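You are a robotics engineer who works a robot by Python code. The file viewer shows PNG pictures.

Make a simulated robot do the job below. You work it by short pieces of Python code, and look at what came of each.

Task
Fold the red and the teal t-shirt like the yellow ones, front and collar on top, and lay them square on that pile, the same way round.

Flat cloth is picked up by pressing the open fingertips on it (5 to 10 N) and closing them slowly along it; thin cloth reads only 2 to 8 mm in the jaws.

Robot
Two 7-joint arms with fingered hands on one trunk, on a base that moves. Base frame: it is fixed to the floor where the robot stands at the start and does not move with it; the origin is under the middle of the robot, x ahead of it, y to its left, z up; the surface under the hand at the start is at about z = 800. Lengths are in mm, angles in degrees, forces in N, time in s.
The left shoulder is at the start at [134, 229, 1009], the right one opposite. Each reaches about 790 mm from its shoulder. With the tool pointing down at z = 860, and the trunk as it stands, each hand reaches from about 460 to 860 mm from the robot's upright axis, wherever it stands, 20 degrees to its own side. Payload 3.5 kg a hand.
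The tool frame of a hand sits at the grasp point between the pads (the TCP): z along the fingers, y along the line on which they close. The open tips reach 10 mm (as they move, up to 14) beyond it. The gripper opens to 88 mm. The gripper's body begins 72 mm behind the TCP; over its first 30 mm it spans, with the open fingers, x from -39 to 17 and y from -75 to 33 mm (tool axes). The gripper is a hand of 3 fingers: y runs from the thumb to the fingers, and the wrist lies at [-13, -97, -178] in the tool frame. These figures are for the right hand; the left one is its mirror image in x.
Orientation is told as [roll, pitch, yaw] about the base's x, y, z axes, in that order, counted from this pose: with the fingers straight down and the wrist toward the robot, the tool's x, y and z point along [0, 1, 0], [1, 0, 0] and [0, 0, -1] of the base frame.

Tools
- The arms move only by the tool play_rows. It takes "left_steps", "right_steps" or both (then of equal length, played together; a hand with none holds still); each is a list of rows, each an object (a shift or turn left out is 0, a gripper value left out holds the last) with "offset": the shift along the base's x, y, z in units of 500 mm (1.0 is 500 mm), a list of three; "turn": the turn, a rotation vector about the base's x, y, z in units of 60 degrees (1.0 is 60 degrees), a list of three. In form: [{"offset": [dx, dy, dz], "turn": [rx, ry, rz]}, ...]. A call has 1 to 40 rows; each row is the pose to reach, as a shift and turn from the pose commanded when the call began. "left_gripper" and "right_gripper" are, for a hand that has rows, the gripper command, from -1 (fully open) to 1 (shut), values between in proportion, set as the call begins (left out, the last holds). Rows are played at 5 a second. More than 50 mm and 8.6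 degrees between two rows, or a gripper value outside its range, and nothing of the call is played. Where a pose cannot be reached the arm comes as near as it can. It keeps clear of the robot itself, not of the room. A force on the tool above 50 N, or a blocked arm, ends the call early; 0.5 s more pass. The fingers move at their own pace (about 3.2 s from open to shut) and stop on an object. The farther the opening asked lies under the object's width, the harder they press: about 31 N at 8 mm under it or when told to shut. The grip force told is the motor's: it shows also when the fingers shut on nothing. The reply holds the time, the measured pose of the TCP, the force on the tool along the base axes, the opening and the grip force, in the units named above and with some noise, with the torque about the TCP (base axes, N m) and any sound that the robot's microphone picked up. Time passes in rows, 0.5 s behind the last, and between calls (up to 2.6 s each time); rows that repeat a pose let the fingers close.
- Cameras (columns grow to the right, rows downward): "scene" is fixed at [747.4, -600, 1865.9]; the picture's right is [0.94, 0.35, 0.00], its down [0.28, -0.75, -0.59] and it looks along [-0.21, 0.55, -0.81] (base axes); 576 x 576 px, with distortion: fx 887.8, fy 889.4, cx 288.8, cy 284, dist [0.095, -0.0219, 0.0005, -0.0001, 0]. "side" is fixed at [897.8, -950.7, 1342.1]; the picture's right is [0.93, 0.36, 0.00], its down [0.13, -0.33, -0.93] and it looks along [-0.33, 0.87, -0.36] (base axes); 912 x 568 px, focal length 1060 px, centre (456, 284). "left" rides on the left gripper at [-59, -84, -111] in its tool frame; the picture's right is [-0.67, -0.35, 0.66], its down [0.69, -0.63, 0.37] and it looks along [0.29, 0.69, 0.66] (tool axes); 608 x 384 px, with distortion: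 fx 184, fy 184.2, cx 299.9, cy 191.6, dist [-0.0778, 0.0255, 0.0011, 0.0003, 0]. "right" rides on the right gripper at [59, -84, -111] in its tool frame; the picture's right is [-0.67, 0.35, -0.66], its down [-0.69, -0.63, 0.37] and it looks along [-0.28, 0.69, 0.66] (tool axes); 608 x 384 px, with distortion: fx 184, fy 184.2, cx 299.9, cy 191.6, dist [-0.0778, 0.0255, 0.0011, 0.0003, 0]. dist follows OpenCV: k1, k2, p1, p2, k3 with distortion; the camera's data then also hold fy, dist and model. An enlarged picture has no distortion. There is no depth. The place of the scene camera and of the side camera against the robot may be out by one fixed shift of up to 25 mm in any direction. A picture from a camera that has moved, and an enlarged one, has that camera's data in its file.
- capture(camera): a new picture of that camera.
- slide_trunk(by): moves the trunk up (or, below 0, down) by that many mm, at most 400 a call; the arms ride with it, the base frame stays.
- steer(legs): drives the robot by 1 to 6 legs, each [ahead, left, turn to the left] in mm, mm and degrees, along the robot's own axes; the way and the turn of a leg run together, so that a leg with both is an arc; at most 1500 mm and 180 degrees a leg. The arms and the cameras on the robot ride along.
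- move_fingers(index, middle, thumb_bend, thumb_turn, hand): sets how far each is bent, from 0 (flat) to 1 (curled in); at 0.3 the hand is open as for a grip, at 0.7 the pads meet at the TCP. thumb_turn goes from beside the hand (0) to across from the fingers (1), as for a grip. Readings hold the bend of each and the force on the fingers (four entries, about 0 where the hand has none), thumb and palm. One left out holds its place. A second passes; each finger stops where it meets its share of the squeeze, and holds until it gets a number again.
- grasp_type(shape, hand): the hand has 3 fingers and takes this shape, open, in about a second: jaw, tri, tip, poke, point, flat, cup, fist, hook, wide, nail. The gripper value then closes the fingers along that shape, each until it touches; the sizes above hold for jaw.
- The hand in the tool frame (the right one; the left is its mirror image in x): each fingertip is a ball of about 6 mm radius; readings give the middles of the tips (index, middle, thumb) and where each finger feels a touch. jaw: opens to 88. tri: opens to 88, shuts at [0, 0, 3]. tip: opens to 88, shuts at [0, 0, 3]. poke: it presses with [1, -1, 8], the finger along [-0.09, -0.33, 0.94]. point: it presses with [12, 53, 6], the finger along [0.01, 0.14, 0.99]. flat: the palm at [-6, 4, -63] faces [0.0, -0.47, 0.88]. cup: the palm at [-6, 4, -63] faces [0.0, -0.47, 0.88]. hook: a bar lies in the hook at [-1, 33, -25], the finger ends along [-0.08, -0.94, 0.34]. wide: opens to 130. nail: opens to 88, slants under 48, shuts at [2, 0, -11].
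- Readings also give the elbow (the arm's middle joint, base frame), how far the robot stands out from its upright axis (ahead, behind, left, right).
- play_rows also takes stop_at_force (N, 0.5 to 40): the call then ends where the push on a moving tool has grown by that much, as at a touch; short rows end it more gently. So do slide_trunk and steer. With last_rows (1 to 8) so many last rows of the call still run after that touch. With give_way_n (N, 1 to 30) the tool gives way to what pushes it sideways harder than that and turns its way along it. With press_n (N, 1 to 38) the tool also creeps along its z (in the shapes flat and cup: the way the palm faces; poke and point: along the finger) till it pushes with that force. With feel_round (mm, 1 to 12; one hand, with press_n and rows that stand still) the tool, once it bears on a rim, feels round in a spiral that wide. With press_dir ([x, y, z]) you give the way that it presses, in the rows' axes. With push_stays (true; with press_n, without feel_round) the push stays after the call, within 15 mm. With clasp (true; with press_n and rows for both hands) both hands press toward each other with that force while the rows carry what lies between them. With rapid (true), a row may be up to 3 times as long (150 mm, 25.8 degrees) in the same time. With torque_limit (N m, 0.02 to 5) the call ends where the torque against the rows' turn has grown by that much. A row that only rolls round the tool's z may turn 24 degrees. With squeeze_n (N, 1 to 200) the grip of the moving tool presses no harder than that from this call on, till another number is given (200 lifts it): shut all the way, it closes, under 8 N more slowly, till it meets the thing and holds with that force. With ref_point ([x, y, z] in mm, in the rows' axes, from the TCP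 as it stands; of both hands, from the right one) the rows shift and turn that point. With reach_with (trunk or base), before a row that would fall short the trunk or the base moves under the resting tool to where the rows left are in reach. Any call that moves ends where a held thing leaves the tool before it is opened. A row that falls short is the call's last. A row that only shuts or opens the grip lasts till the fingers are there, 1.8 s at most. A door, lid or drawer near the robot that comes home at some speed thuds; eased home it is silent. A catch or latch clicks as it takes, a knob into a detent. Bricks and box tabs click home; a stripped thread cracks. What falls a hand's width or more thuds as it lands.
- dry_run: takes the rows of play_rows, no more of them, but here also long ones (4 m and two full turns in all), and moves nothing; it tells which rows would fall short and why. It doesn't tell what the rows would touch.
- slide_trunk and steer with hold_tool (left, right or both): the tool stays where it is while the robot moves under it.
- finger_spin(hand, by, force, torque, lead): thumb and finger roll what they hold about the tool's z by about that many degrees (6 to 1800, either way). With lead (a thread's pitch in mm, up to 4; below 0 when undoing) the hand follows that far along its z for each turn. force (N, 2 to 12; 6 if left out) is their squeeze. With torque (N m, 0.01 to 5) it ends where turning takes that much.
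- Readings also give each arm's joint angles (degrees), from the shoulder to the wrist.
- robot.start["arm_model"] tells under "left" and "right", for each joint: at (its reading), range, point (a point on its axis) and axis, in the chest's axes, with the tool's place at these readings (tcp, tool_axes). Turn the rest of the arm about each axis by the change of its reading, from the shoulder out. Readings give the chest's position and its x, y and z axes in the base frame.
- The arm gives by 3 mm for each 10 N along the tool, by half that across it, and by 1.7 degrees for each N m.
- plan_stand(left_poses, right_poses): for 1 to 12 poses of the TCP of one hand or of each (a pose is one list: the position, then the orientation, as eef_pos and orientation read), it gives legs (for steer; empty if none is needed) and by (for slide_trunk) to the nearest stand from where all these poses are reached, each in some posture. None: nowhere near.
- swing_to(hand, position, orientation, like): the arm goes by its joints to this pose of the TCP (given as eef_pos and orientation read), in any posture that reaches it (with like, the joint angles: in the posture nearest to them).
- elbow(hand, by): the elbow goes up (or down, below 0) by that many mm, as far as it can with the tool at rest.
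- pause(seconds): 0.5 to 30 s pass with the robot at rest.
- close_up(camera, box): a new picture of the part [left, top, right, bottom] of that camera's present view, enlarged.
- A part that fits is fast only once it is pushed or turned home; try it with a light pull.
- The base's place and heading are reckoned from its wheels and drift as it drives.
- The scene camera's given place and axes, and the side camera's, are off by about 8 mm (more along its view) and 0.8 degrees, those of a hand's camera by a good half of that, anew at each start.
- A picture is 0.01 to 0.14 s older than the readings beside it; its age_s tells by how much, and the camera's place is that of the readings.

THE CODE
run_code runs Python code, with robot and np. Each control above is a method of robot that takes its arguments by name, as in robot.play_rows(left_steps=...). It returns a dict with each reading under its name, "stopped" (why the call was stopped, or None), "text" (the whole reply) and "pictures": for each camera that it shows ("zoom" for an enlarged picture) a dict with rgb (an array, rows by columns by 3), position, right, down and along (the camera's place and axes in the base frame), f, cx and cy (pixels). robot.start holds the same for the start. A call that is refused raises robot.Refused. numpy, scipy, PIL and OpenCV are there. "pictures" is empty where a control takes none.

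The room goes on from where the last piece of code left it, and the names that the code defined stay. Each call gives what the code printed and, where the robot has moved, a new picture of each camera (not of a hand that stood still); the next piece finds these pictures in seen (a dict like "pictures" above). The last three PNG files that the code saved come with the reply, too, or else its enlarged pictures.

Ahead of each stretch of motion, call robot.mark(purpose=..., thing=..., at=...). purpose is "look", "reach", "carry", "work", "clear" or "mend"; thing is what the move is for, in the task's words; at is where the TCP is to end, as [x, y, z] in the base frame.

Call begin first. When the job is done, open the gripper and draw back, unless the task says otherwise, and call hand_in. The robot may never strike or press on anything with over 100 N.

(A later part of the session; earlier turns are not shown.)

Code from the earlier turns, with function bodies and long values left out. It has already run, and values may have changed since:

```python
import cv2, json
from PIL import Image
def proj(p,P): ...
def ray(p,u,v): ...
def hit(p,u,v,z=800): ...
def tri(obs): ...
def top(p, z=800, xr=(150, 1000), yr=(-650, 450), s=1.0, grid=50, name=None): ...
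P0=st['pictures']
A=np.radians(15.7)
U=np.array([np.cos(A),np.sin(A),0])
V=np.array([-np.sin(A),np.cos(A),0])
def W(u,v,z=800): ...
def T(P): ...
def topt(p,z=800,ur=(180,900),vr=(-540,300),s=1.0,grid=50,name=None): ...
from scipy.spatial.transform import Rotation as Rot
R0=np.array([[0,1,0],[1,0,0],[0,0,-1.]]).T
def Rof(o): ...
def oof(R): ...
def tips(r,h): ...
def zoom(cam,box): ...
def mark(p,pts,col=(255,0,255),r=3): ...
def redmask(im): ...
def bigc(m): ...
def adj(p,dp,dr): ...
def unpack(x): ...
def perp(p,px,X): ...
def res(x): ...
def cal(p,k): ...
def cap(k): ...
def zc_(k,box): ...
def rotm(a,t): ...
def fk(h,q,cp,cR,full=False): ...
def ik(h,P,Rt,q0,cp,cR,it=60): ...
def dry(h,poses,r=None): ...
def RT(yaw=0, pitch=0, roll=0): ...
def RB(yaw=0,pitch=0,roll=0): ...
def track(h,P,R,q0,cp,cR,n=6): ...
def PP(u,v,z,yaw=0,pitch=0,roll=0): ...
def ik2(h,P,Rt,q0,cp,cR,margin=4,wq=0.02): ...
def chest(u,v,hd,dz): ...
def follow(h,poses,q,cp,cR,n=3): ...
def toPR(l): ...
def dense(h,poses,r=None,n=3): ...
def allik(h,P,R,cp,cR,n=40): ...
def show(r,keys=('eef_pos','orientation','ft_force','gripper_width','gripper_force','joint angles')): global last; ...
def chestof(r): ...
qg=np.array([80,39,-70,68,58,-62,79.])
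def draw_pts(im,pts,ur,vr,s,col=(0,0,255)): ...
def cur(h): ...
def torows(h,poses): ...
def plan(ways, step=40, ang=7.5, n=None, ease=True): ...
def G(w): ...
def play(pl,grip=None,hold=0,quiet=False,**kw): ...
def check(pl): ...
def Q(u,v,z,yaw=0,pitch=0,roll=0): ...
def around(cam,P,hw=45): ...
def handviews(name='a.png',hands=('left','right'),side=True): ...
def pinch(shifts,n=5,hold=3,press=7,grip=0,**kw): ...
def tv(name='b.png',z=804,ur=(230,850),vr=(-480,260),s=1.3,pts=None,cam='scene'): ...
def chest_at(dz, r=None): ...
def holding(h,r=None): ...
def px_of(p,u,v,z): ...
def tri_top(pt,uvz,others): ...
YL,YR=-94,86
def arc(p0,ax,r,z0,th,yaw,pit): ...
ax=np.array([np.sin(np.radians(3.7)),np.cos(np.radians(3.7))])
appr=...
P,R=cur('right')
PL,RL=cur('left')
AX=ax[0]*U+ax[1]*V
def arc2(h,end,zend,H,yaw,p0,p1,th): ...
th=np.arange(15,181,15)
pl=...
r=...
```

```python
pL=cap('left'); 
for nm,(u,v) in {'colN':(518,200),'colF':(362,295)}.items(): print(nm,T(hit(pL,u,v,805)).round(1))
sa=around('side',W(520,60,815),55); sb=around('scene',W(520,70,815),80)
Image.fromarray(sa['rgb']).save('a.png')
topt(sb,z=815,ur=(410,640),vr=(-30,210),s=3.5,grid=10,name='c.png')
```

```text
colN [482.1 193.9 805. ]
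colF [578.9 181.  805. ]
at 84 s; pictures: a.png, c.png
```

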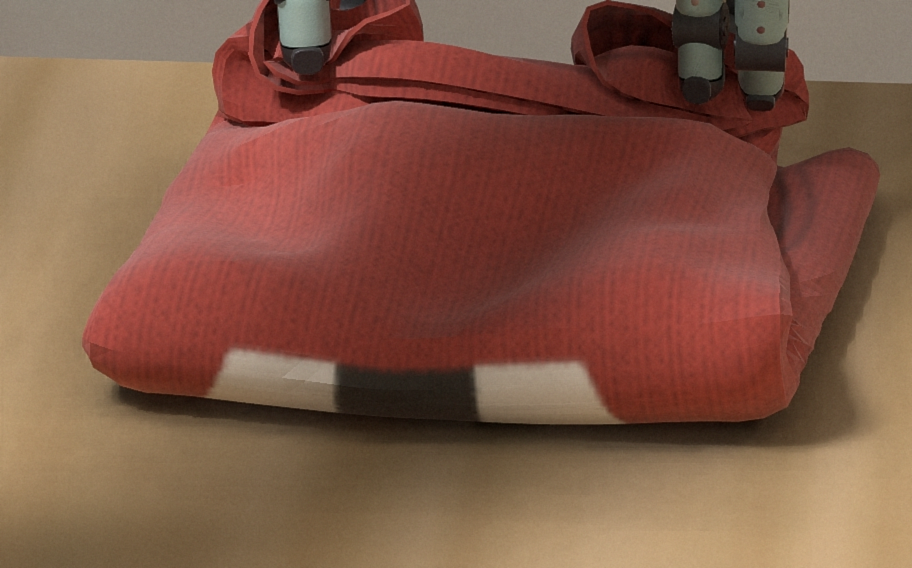

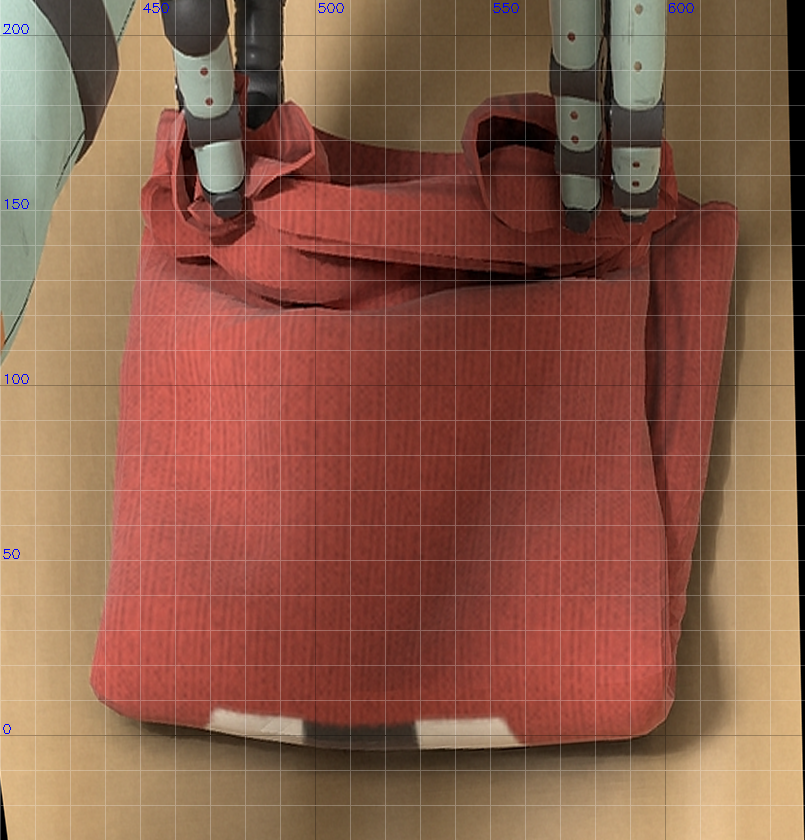

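```python
robot.mark(purpose='clear',thing='red t-shirt, fold in half',at=W(592,190,900).tolist())
dv=[0,4,11,20,30,40,50,56,56]; zz=[843,841,840,839,838,838,842,862,895]; pp=[21,18,14,10,6,3,0,0,0]
pl={'left':[Q(584+4*min(1,i/2)+0.07*d,132+d,z,YL,-p) for i,(d,z,p) in enumerate(zip(dv,zz,pp))],
    'right':[Q(476+4*min(1,i/2)+0.07*d,140+d,z,YR,p) for i,(d,z,p) in enumerate(zip(dv,zz,pp))]}
if check(pl): r=play(pl,{'left':22,'right':22})
sa=around('side',W(520,90,815),60); sb=around('scene',W(520,90,815),85)
Image.fromarray(sa['rgb']).save('a.png')
topt(sb,z=815,ur=(410,640),vr=(-30,230),s=3.5,grid=10,name='c.png')
```

```text
dry: every row is in reach
stopped: None clock 87.4 base [-46.1, -47.8, 14.9]
left uvz [592.2, 184.9, 895.6] orientation=[-0.1, -0.4, -78.5] ft_force=[-1.0, 0.3, -0.3] gripper_width=23.2 gripper_force=0.0 joint angles=[90.4, 52.9, -41.3, 56.6, 146.5, -116.5, -28.9]
right uvz [482.7, 194.6, 896.2] orientation=[0.0, 0.3, 101.3] ft_force=[-0.8, -1.3, 0.1] gripper_width=22.1 gripper_force=0.0 joint angles=[110.5, 5.2, -55.6, 52.2, 111.2, -80.4, 3.7]
  > left joints allow a turn about the tool's z of: [30.0, -70.0]
  > right joints allow a turn about the tool's z of: [60.0, -10.0]
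at 87 s; pictures: scene, right, left, side, a.png, c.png
```

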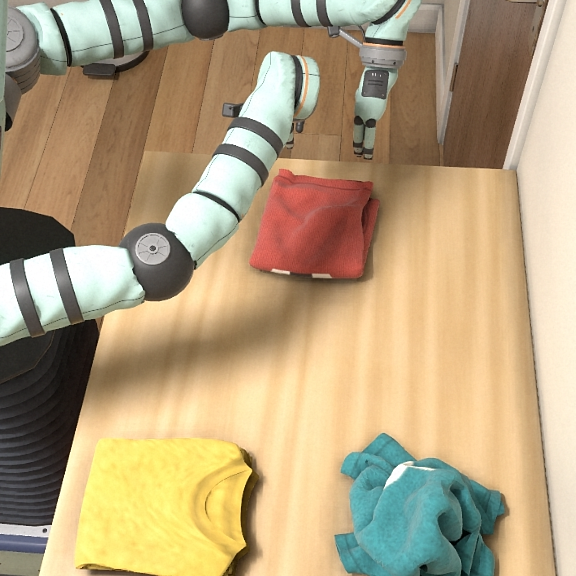

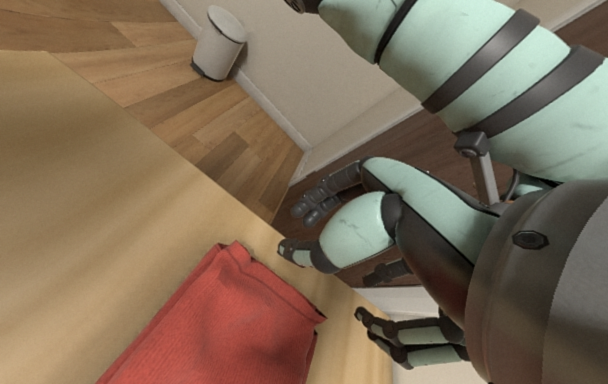

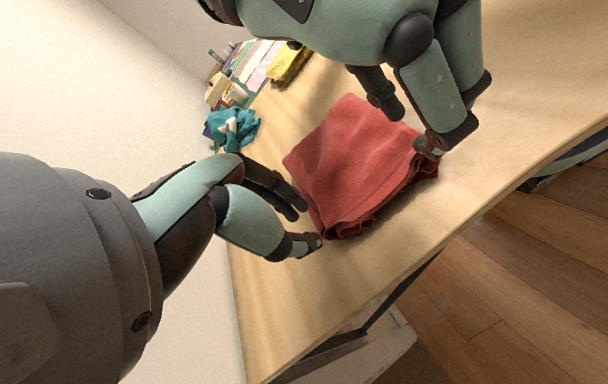

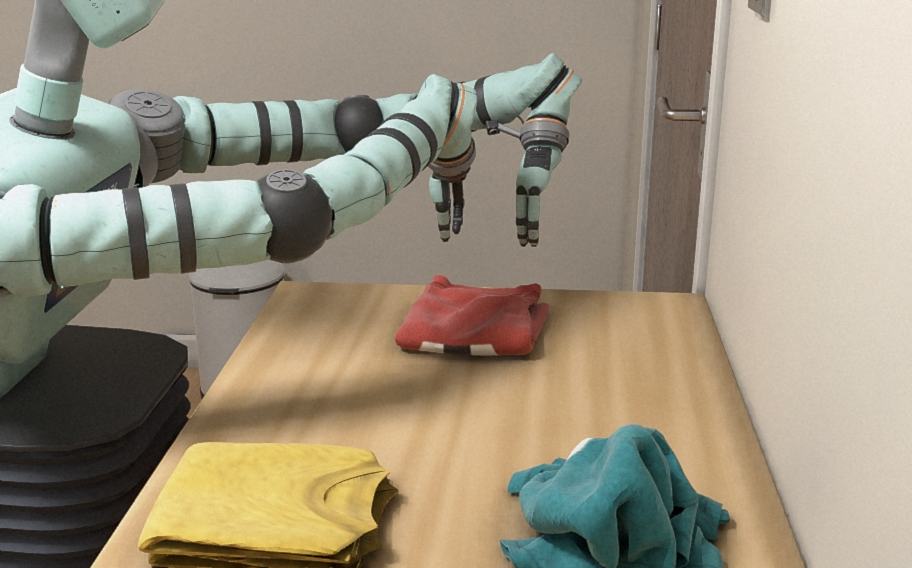

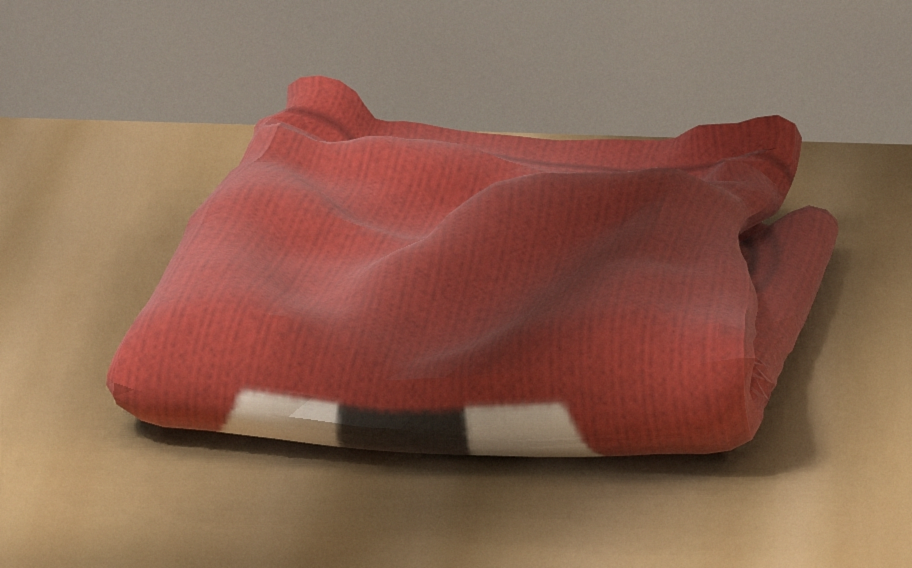

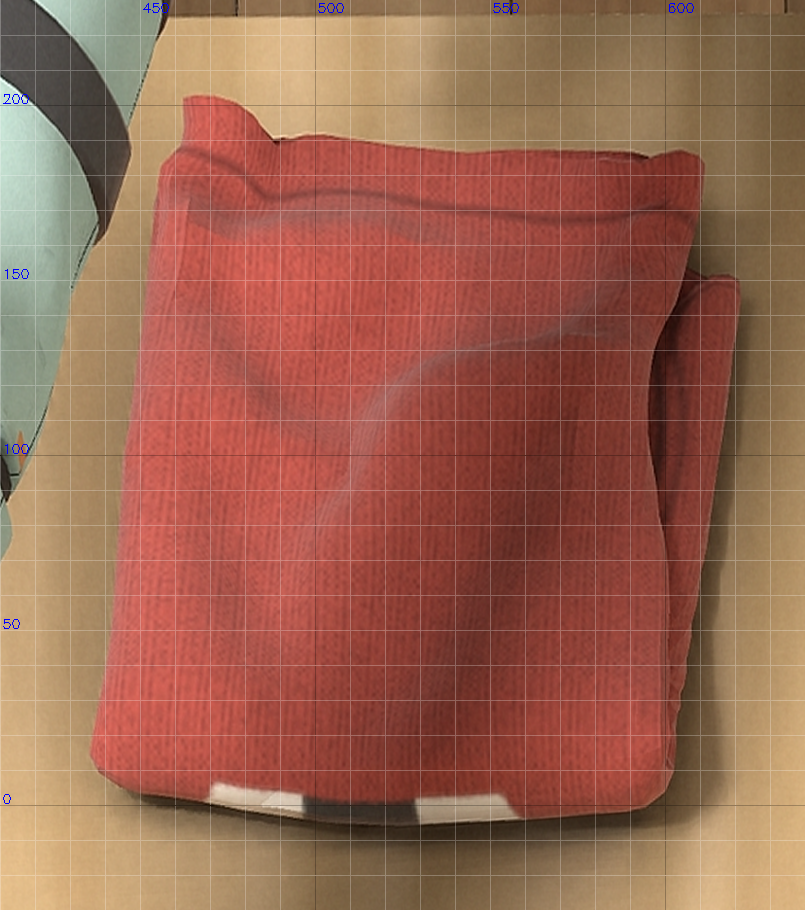

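```python
def chest2(u,v,hd,dz):
    Rz=Rot.from_euler('z',np.degrees(A)+hd,degrees=True).as_matrix(); t=dz/150
    bow=20.6+(7.5-20.6)*min(t,1.5)
    return W(u,v,0)+Rz@np.array([80.7+(10.7-80.7)*min(t,1.5),0,991.6+167.7*t]),Rz@Rot.from_euler('y',bow,degrees=True).as_matrix()
def pair(u,v,z,hd,half=62,toe=20,pitch=0):
    # two hands side by side; hd = the way the fingers face, against u
    s=np.array([-np.sin(np.radians(hd)),np.cos(np.radians(hd))])
    def R(t): return Rot.from_euler('z',np.degrees(A)+hd,degrees=True).as_matrix()@Rot.from_euler('y',pitch,degrees=True).as_matrix()@Rot.from_euler('z',t,degrees=True).as_matrix()@R0
    return (W(u+half*s[0],v+half*s[1],z),R(-toe)),(W(u-half*s[0],v-half*s[1],z),R(toe))
def pairs(lst,**kw):
    ps=[pair(*a[:4],**{**kw,**({'pitch':a[4]} if len(a)>4 else {})}) for a in lst]; return {'left':[p[0] for p in ps],'right':[p[1] for p in ps]}
g=pairs([(522,19,890,-96.5,0),(522,19,850,-96.5,6)])
appr={'left':[Q(600,170,925,-98),Q(608,105,925,-106)]+g['left'],'right':[Q(470,120,925,45),Q(465,10,925,-15)]+g['right']}
pl=plan(appr); print(len(pl['left']))
nxt=pairs([(522,19,818,-96.5,6),(522,10,900,-96.5,3),(520,-10,1040,-90,0),(520,-25,1080,-60,0),(520,-33,1090,-30,0),(520,-33,1090,0,0)])
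check({h:pl[h]+nxt[h] for h in pl})
lay=pairs([(500,-361,1070,2,0),(400,-361,1000,2,-8),(330,-361,920,2,-16),(305,-361,865,2,-22),(255,-361,875,2,0)])
for u0,dz in [(-120,20),(-180,20),(-240,20),(-120,100),(-180,100),(-120,150)]:
    c=chest2(u0,-361,0,dz)
    print(u0,dz,[(round(e),int(q[3]),int(q[5]),int(fk('right',q,*c,True)[3][3][2])) for q,e in [ik2('right',*p,qg,*c) for p in lay['right']]])
```

```text
25
dry: left hand would fall short: row 21, 24, 25, 28 (row 21: the arm would meet the other arm; short by 8.0 mm and 1.0 degrees; the last pose is in reach with the trunk moved by -50.0 mm; with reach_with the robot looks for a place from which the rows are in reach) | right hand would fall short: row 22, 23, 24, 27, 28, 29 (row 22: the arm would meet the robot's body; short by 7.0 mm and 7.0 degrees; another posture of the arm reaches the last pose; with reach_with the robot looks for a place from which the rows are in reach)
-120 20 [(0, 82, -102, 1126), (0, 121, -94, 1121), (14, 139, -159, 899), (39, 139, -141, 744), (33, 139, -159, 924)]
-180 20 [(0, 62, -103, 1108), (0, 108, -91, 1100), (0, 133, -101, 1038), (0, 139, -134, 741), (0, 139, -99, 1057)]
-240 20 [(0, 27, -97, 1122), (0, 93, -94, 1064), (0, 121, -89, 1042), (0, 130, -98, 964), (0, 128, -93, 1044)]
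-120 100 [(0, 82, -90, 1168), (0, 119, -86, 1153), (0, 137, -110, 1007), (0, 139, -109, 913), (0, 139, -155, 811)]
-180 100 [(0, 60, -89, 1155), (0, 105, -80, 1141), (0, 126, -90, 1063), (0, 129, -94, 997), (0, 131, -100, 1029)]
-120 150 [(0, 78, -82, 1195), (0, 114, -86, 1145), (0, 130, -93, 1080), (0, 130, -94, 1010), (0, 134, -94, 1086)]
at 87 s; pictures: scene, side
```

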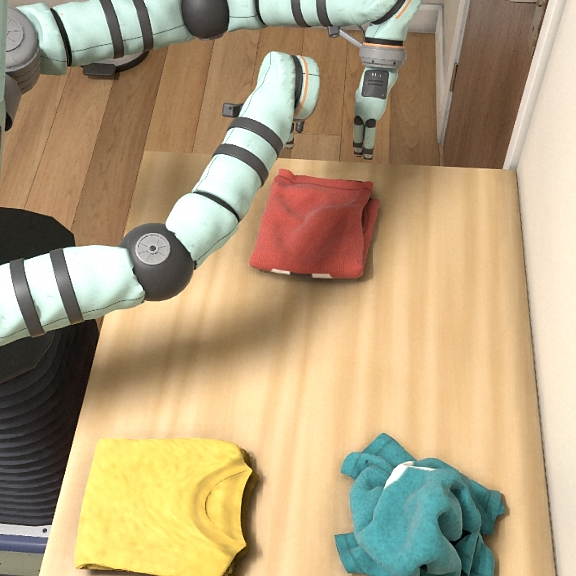

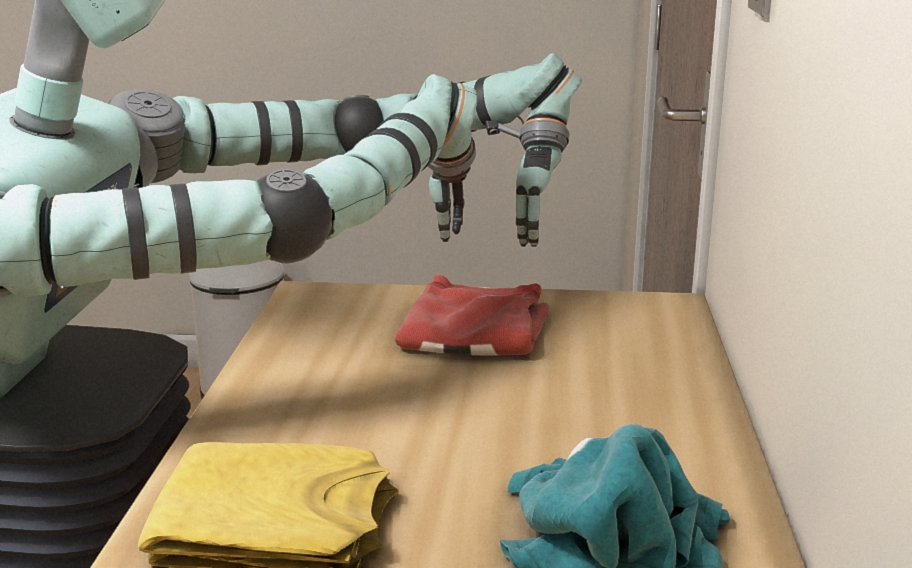

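```python
YP=-96.5
# right-hand variant
appr={'left':[Q(570,260,950,-75),Q(520,320,1000,-50),Q(500,330,1020,-40),Q(500,330,1020,-40)],
      'right':[Q(490,130,925,45),Q(515,30,925,-20),Q(521,17,890,YP+10,5),Q(521,17,850,YP,10)]}
pl=plan(appr); print(len(pl['left']))
nr=[Q(521,17,816,YP,10),Q(521,10,920,YP,0),Q(520,-60,1040,-80,-10),Q(520,-200,1080,-40,-20),Q(520,-361,1080,0,-30)]
check({'left':pl['left']+[pl['left'][-1]]*5,'right':pl['right']+nr})
# left-hand variant
appr={'right':[Q(470,80,930,75),Q(460,-100,960,50),Q(450,-220,1000,30),Q(450,-240,1010,25)],
      'left':[Q(592,175,915,-95),Q(575,100,915,-96),Q(524,22,890,YP,7),Q(521,17,850,YP,10)]}
pl2=plan(appr); print(len(pl2['left']))
nl=[Q(521,17,816,YP,10),Q(521,10,920,YP,0),Q(520,0,1040,-80,-10),Q(540,20,1080,-40,-20),Q(560,40,1080,0,-30)]
check({'right':pl2['right']+[pl2['right'][-1]]*5,'left':pl2['left']+nl})
```

```text
27
dry: right hand would fall short: row 22, 23, 24, 25, 26, 27, 28, 29, 30 (row 22: the arm would meet the robot's body; short by 3.0 mm and 3.0 degrees; another posture of the arm reaches the last pose; with reach_with the robot looks for a place from which the rows are in reach)
12
dry: every row is in reach
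at 87 s; pictures: scene, side
```

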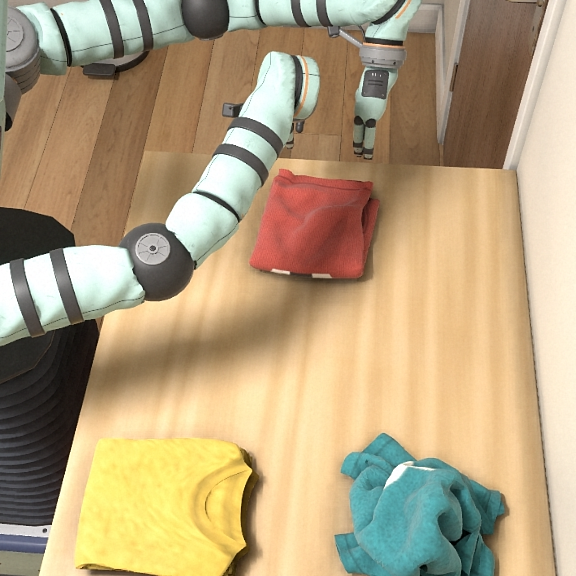

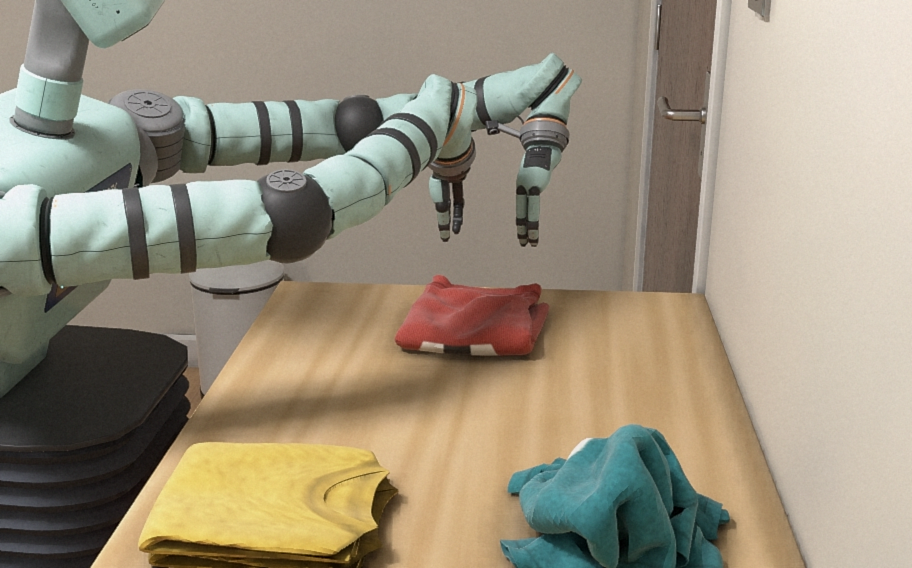

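```python
robot.mark(purpose='reach',thing='folded red t-shirt',at=W(521,15,814).tolist())
appr={'right':[Q(470,80,930,75),Q(460,-100,965,50),Q(450,-220,1000,30),Q(450,-250,1020,22),Q(450,-255,1025,20)],
      'left':[Q(592,175,915,-95),Q(575,100,915,-96),Q(524,22,890,YP,4),Q(521,15,850,YP,6),Q(521,15,820,YP,6)]}
pl=plan(appr)
if check(pl):
    r=play(pl,{'left':35})
    r=play({'left':[cur('left')]*6},press_n=8)
    print([T(t).round(1) for t in tips(r,'left')])
    handviews(hands=('left',))
```

```text
dry: every row is in reach
stopped: None clock 91.2 base [-46.1, -47.8, 14.9]
left uvz [521.3, 15.4, 819.3] orientation=[-0.1, 6.1, -80.5] ft_force=[-1.1, -0.3, -0.5] gripper_width=35.3 gripper_force=0.0 joint angles=[85.1, 41.5, -48.4, 82.4, 123.4, -96.4, -12.7]
right uvz [450.4, -254.3, 1023.7] orientation=[0.2, -0.2, 35.7] ft_force=[-0.7, -2.6, 0.7] gripper_width=22.1 gripper_force=0.0 joint angles=[106.2, 90.3, -53.6, 120.0, 121.7, -91.8, 66.9]
  > left joints allow a turn about the tool's z of: [60.0, -170.0]
  > right joints allow a turn about the tool's z of: [110.0, -70.0]
stopped: None clock 92.7 base [-46.1, -47.8, 14.9]
left uvz [521.3, 15.7, 813.0] orientation=[0.0, 6.3, -80.5] ft_force=[-0.7, -1.5, 9.1] gripper_width=35.0 gripper_force=0.1 joint angles=[84.5, 41.1, -48.6, 82.0, 122.5, -96.0, -13.4]
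right uvz [449.6, -254.8, 1023.8] orientation=[0.2, -0.3, 35.8] ft_force=[-0.7, -2.6, 0.7] gripper_width=22.1 gripper_force=0.1 joint angles=[106.1, 90.3, -53.6, 119.9, 121.6, -91.7, 66.8]
  > left joints allow a turn about the tool's z of: [60.0, -170.0]
[array([513.7,  -6.2, 806.7]), array([527.9,  -8.6, 808. ]), array([524. ,  40. , 812.4])]
at 93 s; pictures: scene, right, left, side, a.png
```

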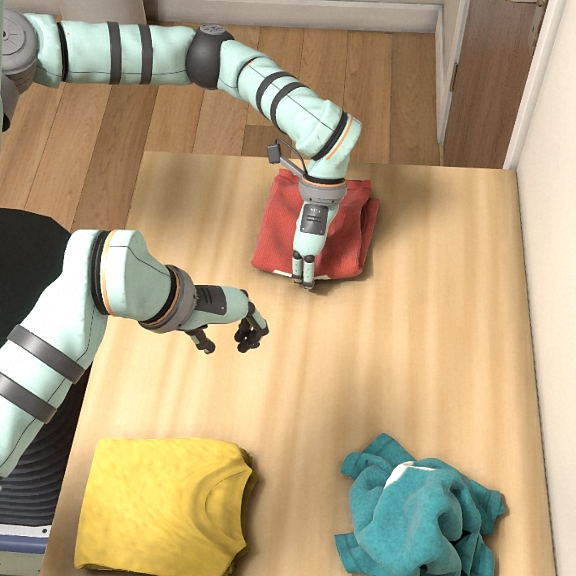

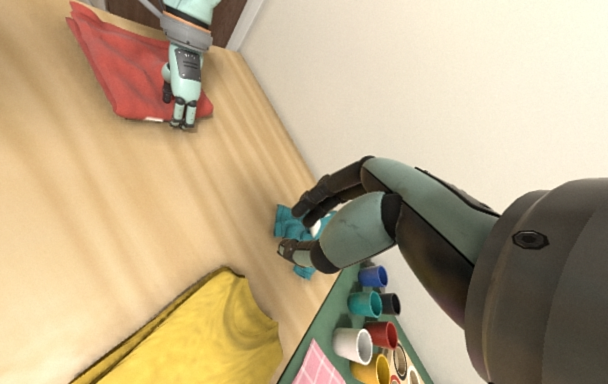

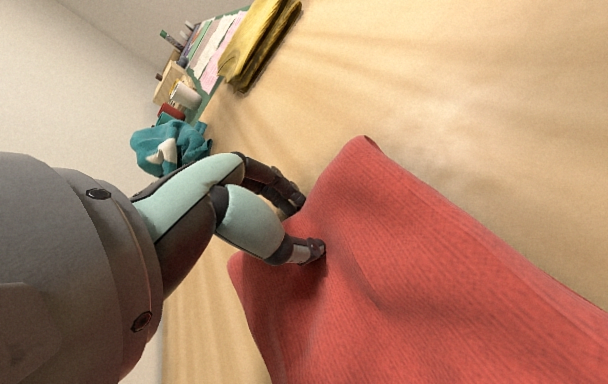

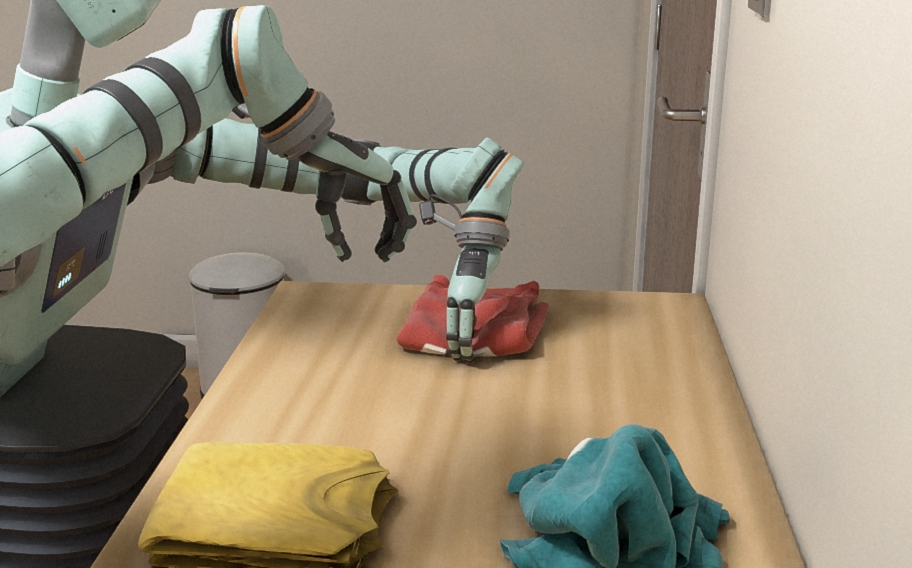

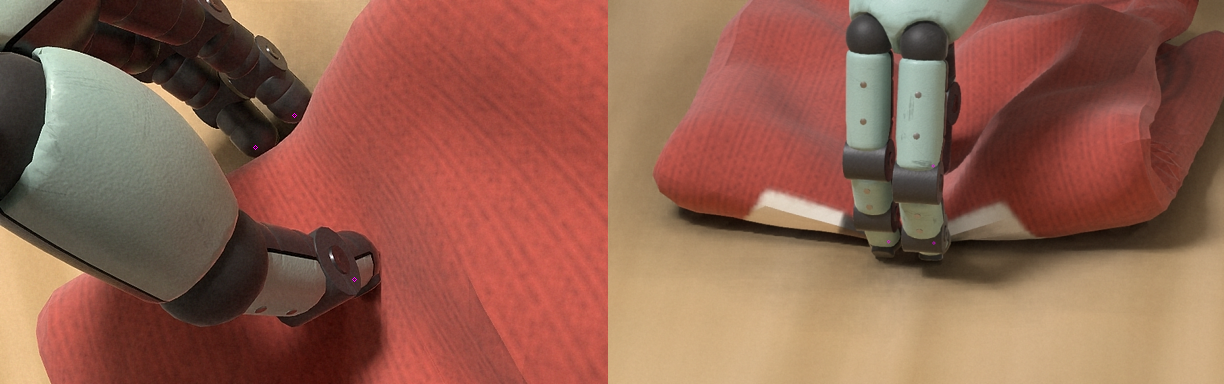

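```python
AX=np.sin(np.radians(6.5))*U+np.cos(np.radians(6.5))*V
r=pinch({'left':14*AX},n=6,hold=3,press=8); print(holding('left'))
if holding('left')>8:
    robot.mark(purpose='carry',thing='folded red t-shirt',at=W(310,-361,862).tolist())
    pl=plan({'left':[Q(523,30,870,YP,3),Q(526,55,950,YP,-5),Q(528,70,1030,YP,-14)]},step=25)
    if check(pl): r=play(pl)
print(holding('left'))
a=around('side',W(526,70,930),130); Image.fromarray(a['rgb']).save('a.png')
```

```text
stopped: None clock 95.5 base [-46.2, -47.8, 14.9]
left uvz [522.4, 29.3, 814.8] orientation=[0.0, 6.2, -80.4] ft_force=[-2.0, -0.7, 7.8] gripper_width=0.0 gripper_force=31.0 joint angles=[83.8, 42.9, -47.9, 82.6, 123.8, -96.6, -14.2]
right uvz [449.7, -254.3, 1024.1] orientation=[0.2, -0.3, 35.8] ft_force=[-0.7, -2.5, 0.7] gripper_width=22.1 gripper_force=0.1 joint angles=[106.2, 90.3, -53.6, 119.9, 121.7, -91.8, 66.8]
  > left joints allow a turn about the tool's z of: [60.0, -170.0]
left [0.0, 0.0, 0.0, 0.0, 0.0, 0.1] [[-5.1, 3.7, 3.6], [10.8, 4.6, 3.7], [1.3, -11.1, 2.2]]
15.2
dry: every row is in reach
stopped: None clock 98.9 base [-46.1, -47.8, 14.9]
left uvz [528.2, 70.9, 1026.1] orientation=[0.2, -13.7, -81.2] ft_force=[-0.1, -1.2, -2.0] gripper_width=0.0 gripper_force=31.1 joint angles=[97.0, 53.1, -36.7, 73.3, 154.7, -107.7, -12.2]
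right uvz [450.3, -253.9, 1023.9] orientation=[0.2, -0.3, 35.8] ft_force=[-0.2, -3.1, 0.9] gripper_width=22.1 gripper_force=0.1 joint angles=[106.3, 90.4, -53.5, 120.0, 121.8, -91.8, 66.9]
  > left joints allow a turn about the tool's z of: [10.0, -180.0]
15.5
at 100 s; pictures: scene, left, side, a.png
```

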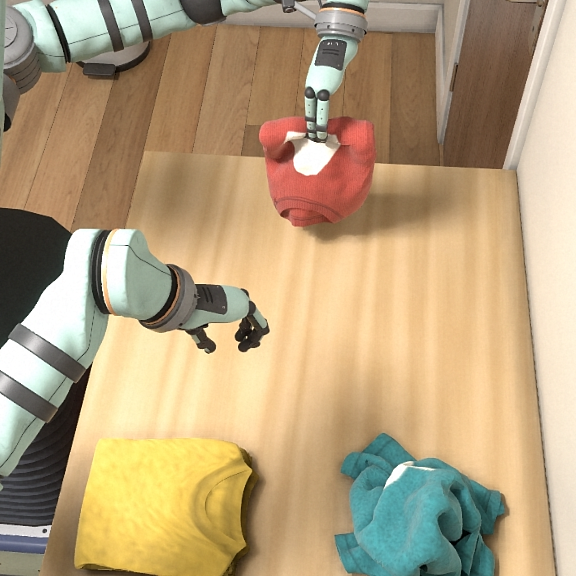

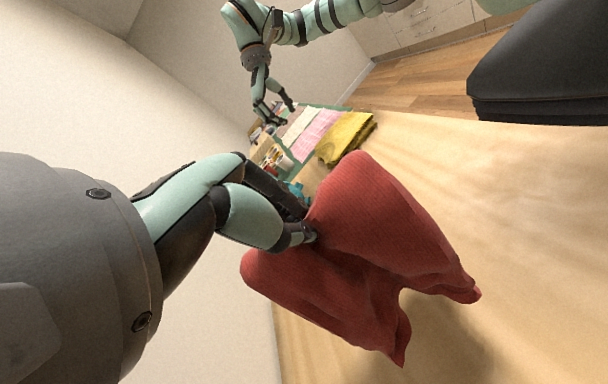

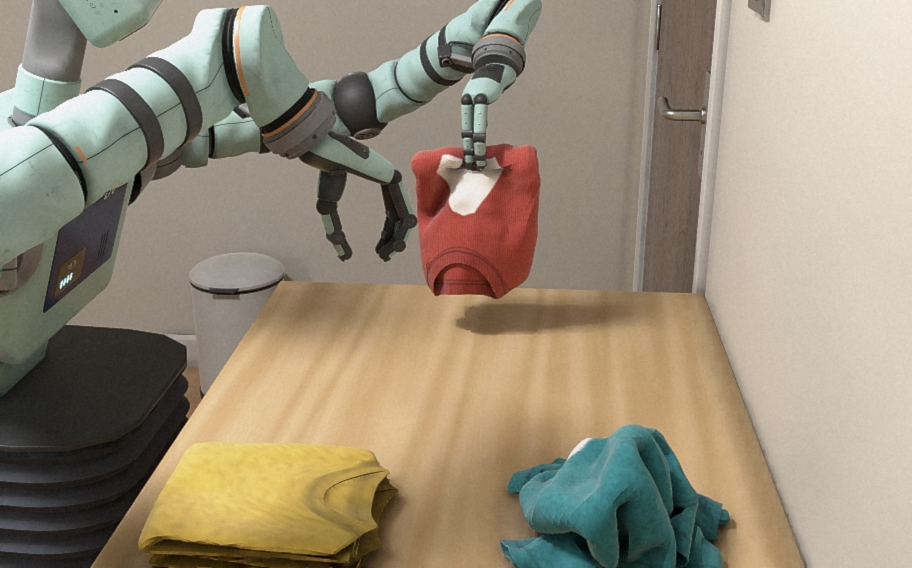

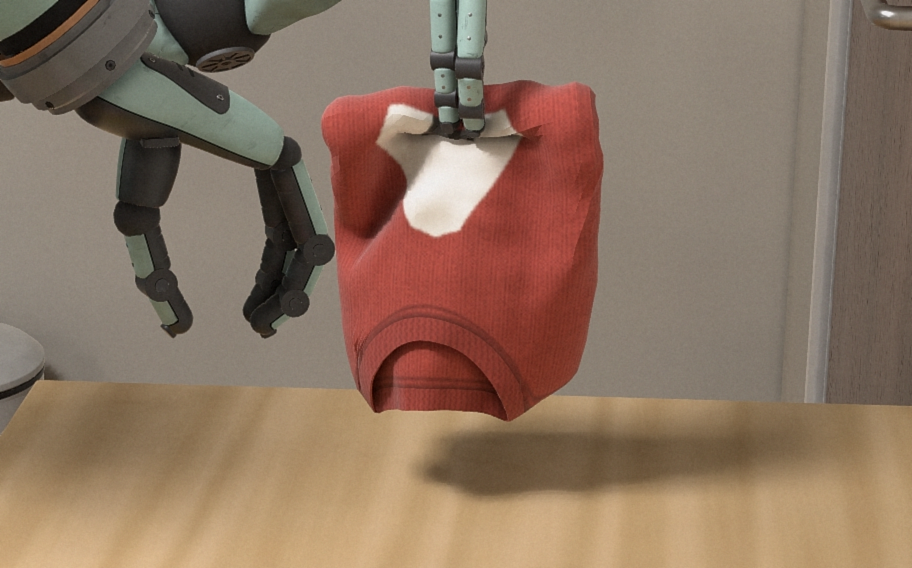

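```python
pS=cap('scene'); pL=cap('left')
for nm,o in {'colN':[(a,376,412),(pS,281,217)],'colF':[(a,508,421),(pS,331,223)],'foldN':[(a,323,112),(pS,259,130),(pL,360,152)],'foldF':[(a,596,100),(pS,375,128),(pL,241,266)]}.items():
    X,e=tri(o); print(nm,T(X).round(),e)
lay=[Q(500,-361,1040,2,-35),Q(400,-361,980,2,-35),Q(330,-361,900,2,-35),Q(305,-361,862,2,-35),Q(255,-361,870,2,0)]
for u0,v0,hd,dz in [(-120,-330,0,100),(-150,-330,0,100),(-150,-400,0,100),(-200,-400,0,20),(-200,-330,0,20),(-150,-250,0,20),(-150,-250,0,100),(-100,-250,0,100),(-120,-150,0,100),(-200,-400,0,100)]:
    c=chest2(u0,v0,hd,dz)
    print(u0,v0,hd,dz,[(round(e),int(q[1]),int(q[3]),int(q[5]),int(q[6])) for q,e in [ik2('left',*p,qg,*c) for p in lay]])
```

```text
colN [479.  73. 852.] [1.2, 1.2]
colF [553.  68. 851.] [2.3, 2.3]
foldN [ 454.   65. 1030.] [1.3, 1.8, 1.7]
foldF [ 599.   63. 1042.] [3.0, 4.8, 3.8]
-120 -330 0 100 [(0, 26, 97, -112, 113), (0, 14, 115, -135, 114), (0, 10, 121, -135, 114), (0, 10, 120, -131, 114), (0, 24, 125, -102, 165)]
-150 -330 0 100 [(0, 26, 89, -104, 110), (0, 19, 110, -128, 116), (0, 12, 117, -129, 113), (0, 14, 117, -131, 122), (0, 27, 120, -103, 157)]
-150 -400 0 100 [(0, 38, 100, -101, 108), (0, 30, 120, -124, 111), (0, 29, 128, -130, 121), (0, 27, 128, -127, 119), (0, 41, 132, -107, 154)]
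-200 -400 0 20 [(0, 42, 93, -101, 102), (0, 42, 119, -127, 123), (0, 16, 131, -136, 97), (0, 16, 134, -133, 97), (0, 50, 131, -101, 145)]
-200 -330 0 20 [(0, 30, 83, -103, 104), (0, 18, 108, -135, 110), (0, 6, 120, -138, 101), (0, 5, 122, -134, 99), (0, 36, 120, -99, 148)]
-150 -250 0 20 [(0, 17, 79, -115, 113), (0, -2, 100, -144, 109), (16, 14, 112, -159, 167), (26, 12, 114, -159, 167), (0, 19, 111, -96, 154)]
-150 -250 0 100 [(0, 12, 73, -101, 111), (0, 6, 94, -126, 118), (0, 2, 101, -133, 124), (0, 3, 101, -139, 138), (0, 13, 105, -102, 154)]
-100 -250 0 100 [(0, 11, 85, -117, 116), (0, 0, 102, -136, 114), (0, -4, 107, -135, 113), (0, -3, 106, -133, 117), (0, 9, 111, -98, 165)]
-120 -150 0 100 [(0, -5, 49, -96, 113), (0, -10, 73, -124, 121), (0, -15, 79, -131, 127), (0, -17, 78, -131, 131), (0, -5, 83, -105, 151)]
-200 -400 0 100 [(0, 36, 86, -88, 101), (0, 35, 110, -111, 112), (0, 31, 120, -118, 117), (0, 30, 121, -118, 119), (0, 42, 123, -109, 140)]
at 103 s; pictures: none, as the robot has not moved
```

```python
pl=plan({'left':[Q(560,55,1035,-50,-22),Q(620,26,1035,2,-30)]},step=20,ang=6)
if check(pl):
    r=play(pl)
    r=robot.slide_trunk(by=80); show(r)
    print(T([*r['robot x, y, heading'][:2],0]),holding('left'))
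    r=robot.steer(legs=[[-128,-388,0]]); show(r)
    print(T([*r['robot x, y, heading'][:2],0]),holding('left'))
```

```text
dry: every row is in reach
stopped: None clock 106.8 base [-46.1, -47.8, 14.9]
left uvz [620.2, 25.6, 1035.3] orientation=[-0.1, -30.3, 18.1] ft_force=[-0.4, 1.5, -0.3] gripper_width=0.0 gripper_force=31.1 joint angles=[105.9, 47.0, -56.6, 99.6, 66.5, -106.3, 105.1]
right uvz [450.3, -254.1, 1023.8] orientation=[0.2, -0.3, 35.8] ft_force=[0.0, -2.9, 1.1] gripper_width=22.1 gripper_force=0.0 joint angles=[106.2, 90.3, -53.6, 120.0, 121.7, -91.8, 66.9]
  > left joints allow a turn about the tool's z of: [150.0, -50.0]
stopped: None clock 108.7 base [-46.2, -47.8, 14.9]
left uvz [621.8, 25.0, 1112.5] orientation=[0.0, -29.8, 17.7] ft_force=[-1.0, 1.0, 0.0] gripper_width=0.0 gripper_force=30.8 joint angles=[83.8, 27.9, -32.3, 89.7, 47.5, -107.2, 83.6]
right uvz [452.7, -254.6, 1101.9] orientation=[0.0, -0.2, 35.8] ft_force=[0.2, -1.2, -1.3] gripper_width=22.1 gripper_force=0.0 joint angles=[94.0, 82.4, -52.0, 113.4, 116.2, -90.9, 63.4]
[-57.41106    -33.51492488   0.        ] 14.2
stopped: None clock 111.6 base [-72.9, -453.9, 15.7]
left uvz [486.3, -351.2, 1113.6] orientation=[-0.2, -30.0, 18.2] ft_force=[0.8, 0.3, -0.5] gripper_width=0.0 gripper_force=30.7 joint angles=[83.9, 28.1, -32.4, 89.9, 47.6, -107.3, 83.7]
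right uvz [318.7, -632.2, 1103.7] orientation=[-0.1, -0.2, 36.2] ft_force=[0.0, -0.9, 1.5] gripper_width=22.1 gripper_force=0.0 joint angles=[94.3, 82.4, -52.0, 113.4, 116.4, -91.1, 63.6]
[-193.00577074 -417.23901119    0.        ] 14.2
at 112 s; pictures: scene, right, left, side
```

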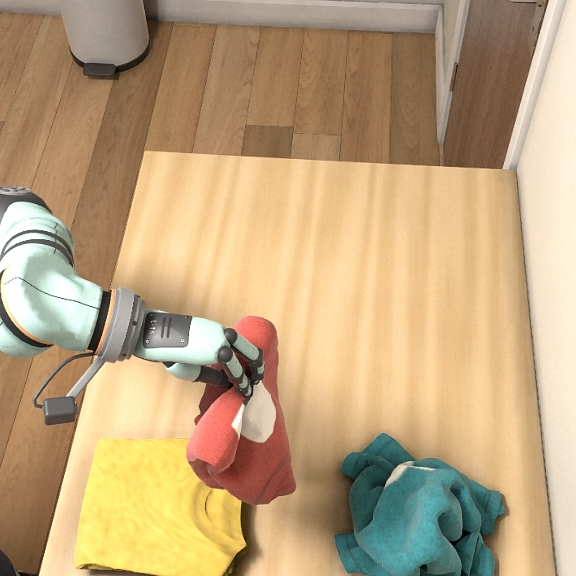

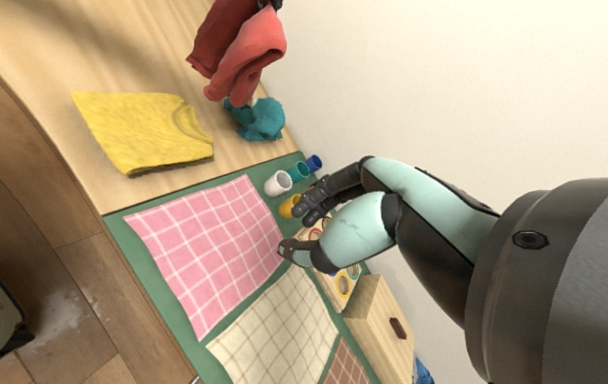

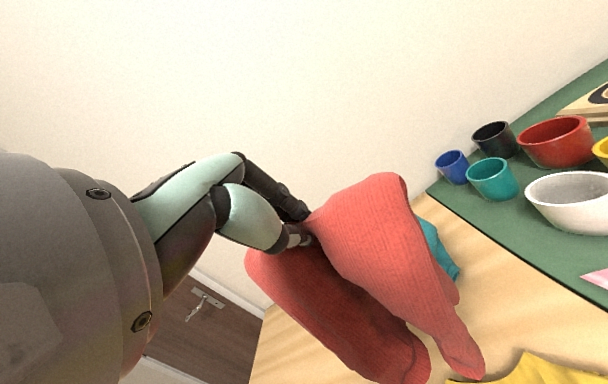

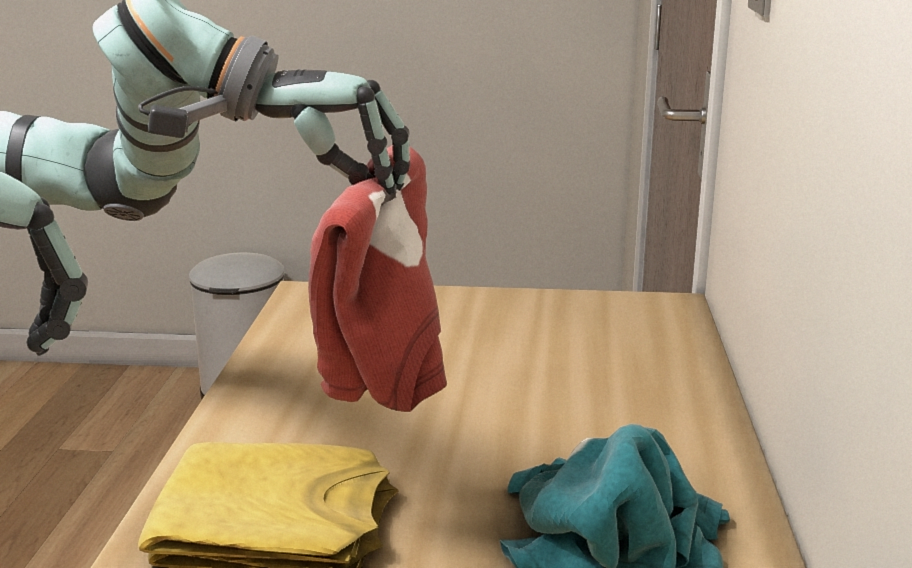

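```python
P=cur('left')[0]; tp=tips(last,'left')
a=around('side',P-[0,0,80],150); b=around('scene',P-[0,0,60],110); c=around('right',P-[0,0,90],75)
Image.fromarray(np.hstack([mark(a,tp),cv2.copyMakeBorder(mark(b,tp),0,0,0,0,0)[:568]])).save('a.png')
Image.fromarray(mark(c,tp)).save('b.png')
print(proj(a,tp).round(),proj(b,tp).round())
i1=topt(cap('right'),z=830,ur=(230,560),vr=(-520,-220),s=2); i2=topt(cal(P0['scene'],'scene'),z=830,ur=(230,560),vr=(-520,-220),s=2)
Image.fromarray(np.hstack([i1,i2])).save('c.png')
```

```text
[[457. 111.]
 [474. 100.]
 [435. 115.]] [[287. 230.]
 [304. 194.]
 [260. 207.]]
at 114 s; pictures: a.png, b.png, c.png
```

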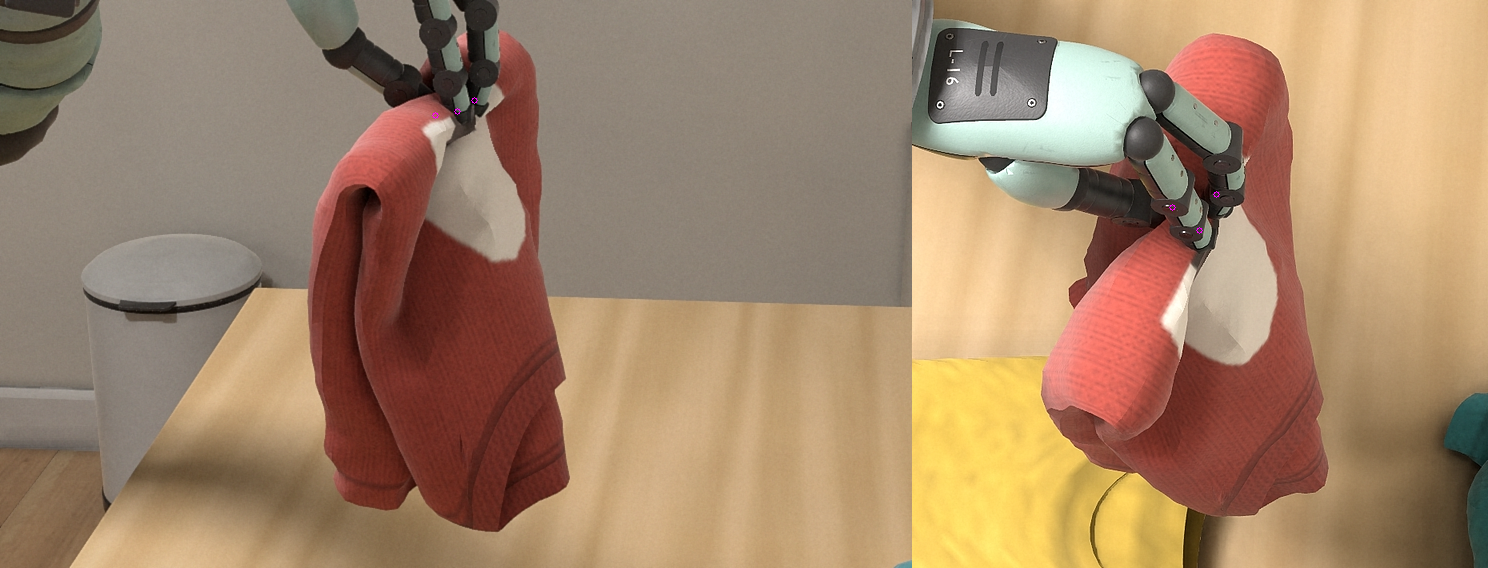

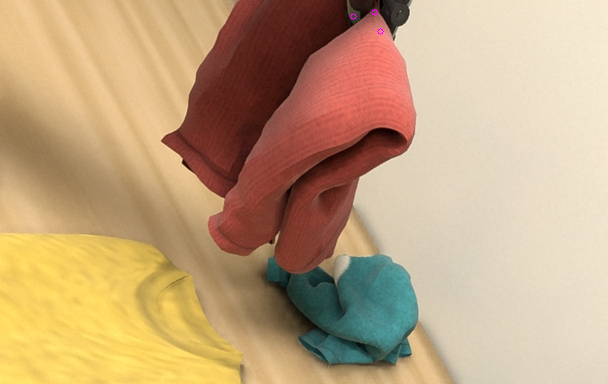

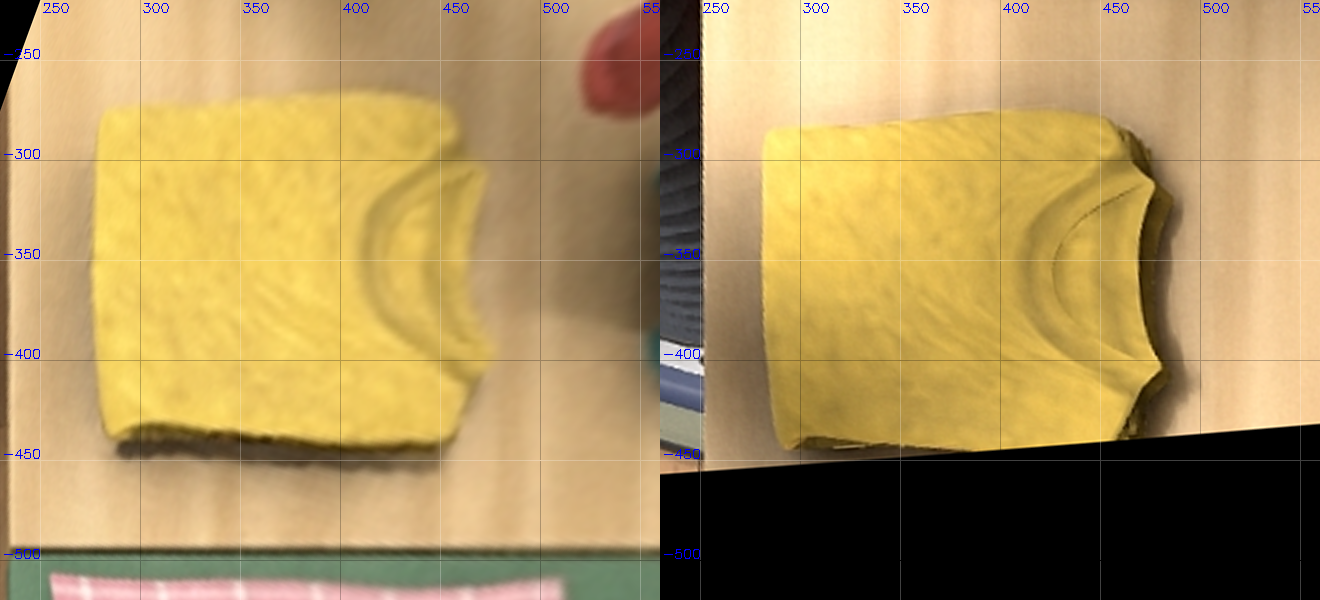

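```python
for nm,o in {'colR':[(a,498,531),(b,338,514)],'colL':[(a,568,480),(b,415,484)],'hemR':[(a,342,497),(c,212,240)],'hemL':[(b,158,298),(c,162,139)],'foldR':[(a,355,187),(b,170,410),(c,392,130)]}.items():
    X,e=tri(o); print(nm,T(X).round(),e)
print(T(cur('left')[0]))
lay=[Q(500,-361,1060,4,-40),Q(490,-361,1012,4,-45),Q(440,-361,1000,4,-45),Q(380,-361,965,4,-45),Q(330,-361,915,4,-45),Q(305,-361,862,4,-45),Q(255,-361,872,4,-10)]
pl=plan({'left':lay},step=25); print(len(pl['left'])); check(pl)
```

```text
colR [ 507. -390.  937.] [0.9, 0.9]
colL [ 537. -384.  959.] [0.0, 0.0]
hemR [ 435. -360.  936.] [1.2, 1.2]
hemL [ 420. -310.  966.] [4.2, 4.2]
foldR [ 458. -424. 1100.] [2.0, 1.9, 0.8]
[ 486.30899949 -351.19801681 1113.6       ]
19
dry: every row is in reach
at 114 s; pictures: scene, side
```

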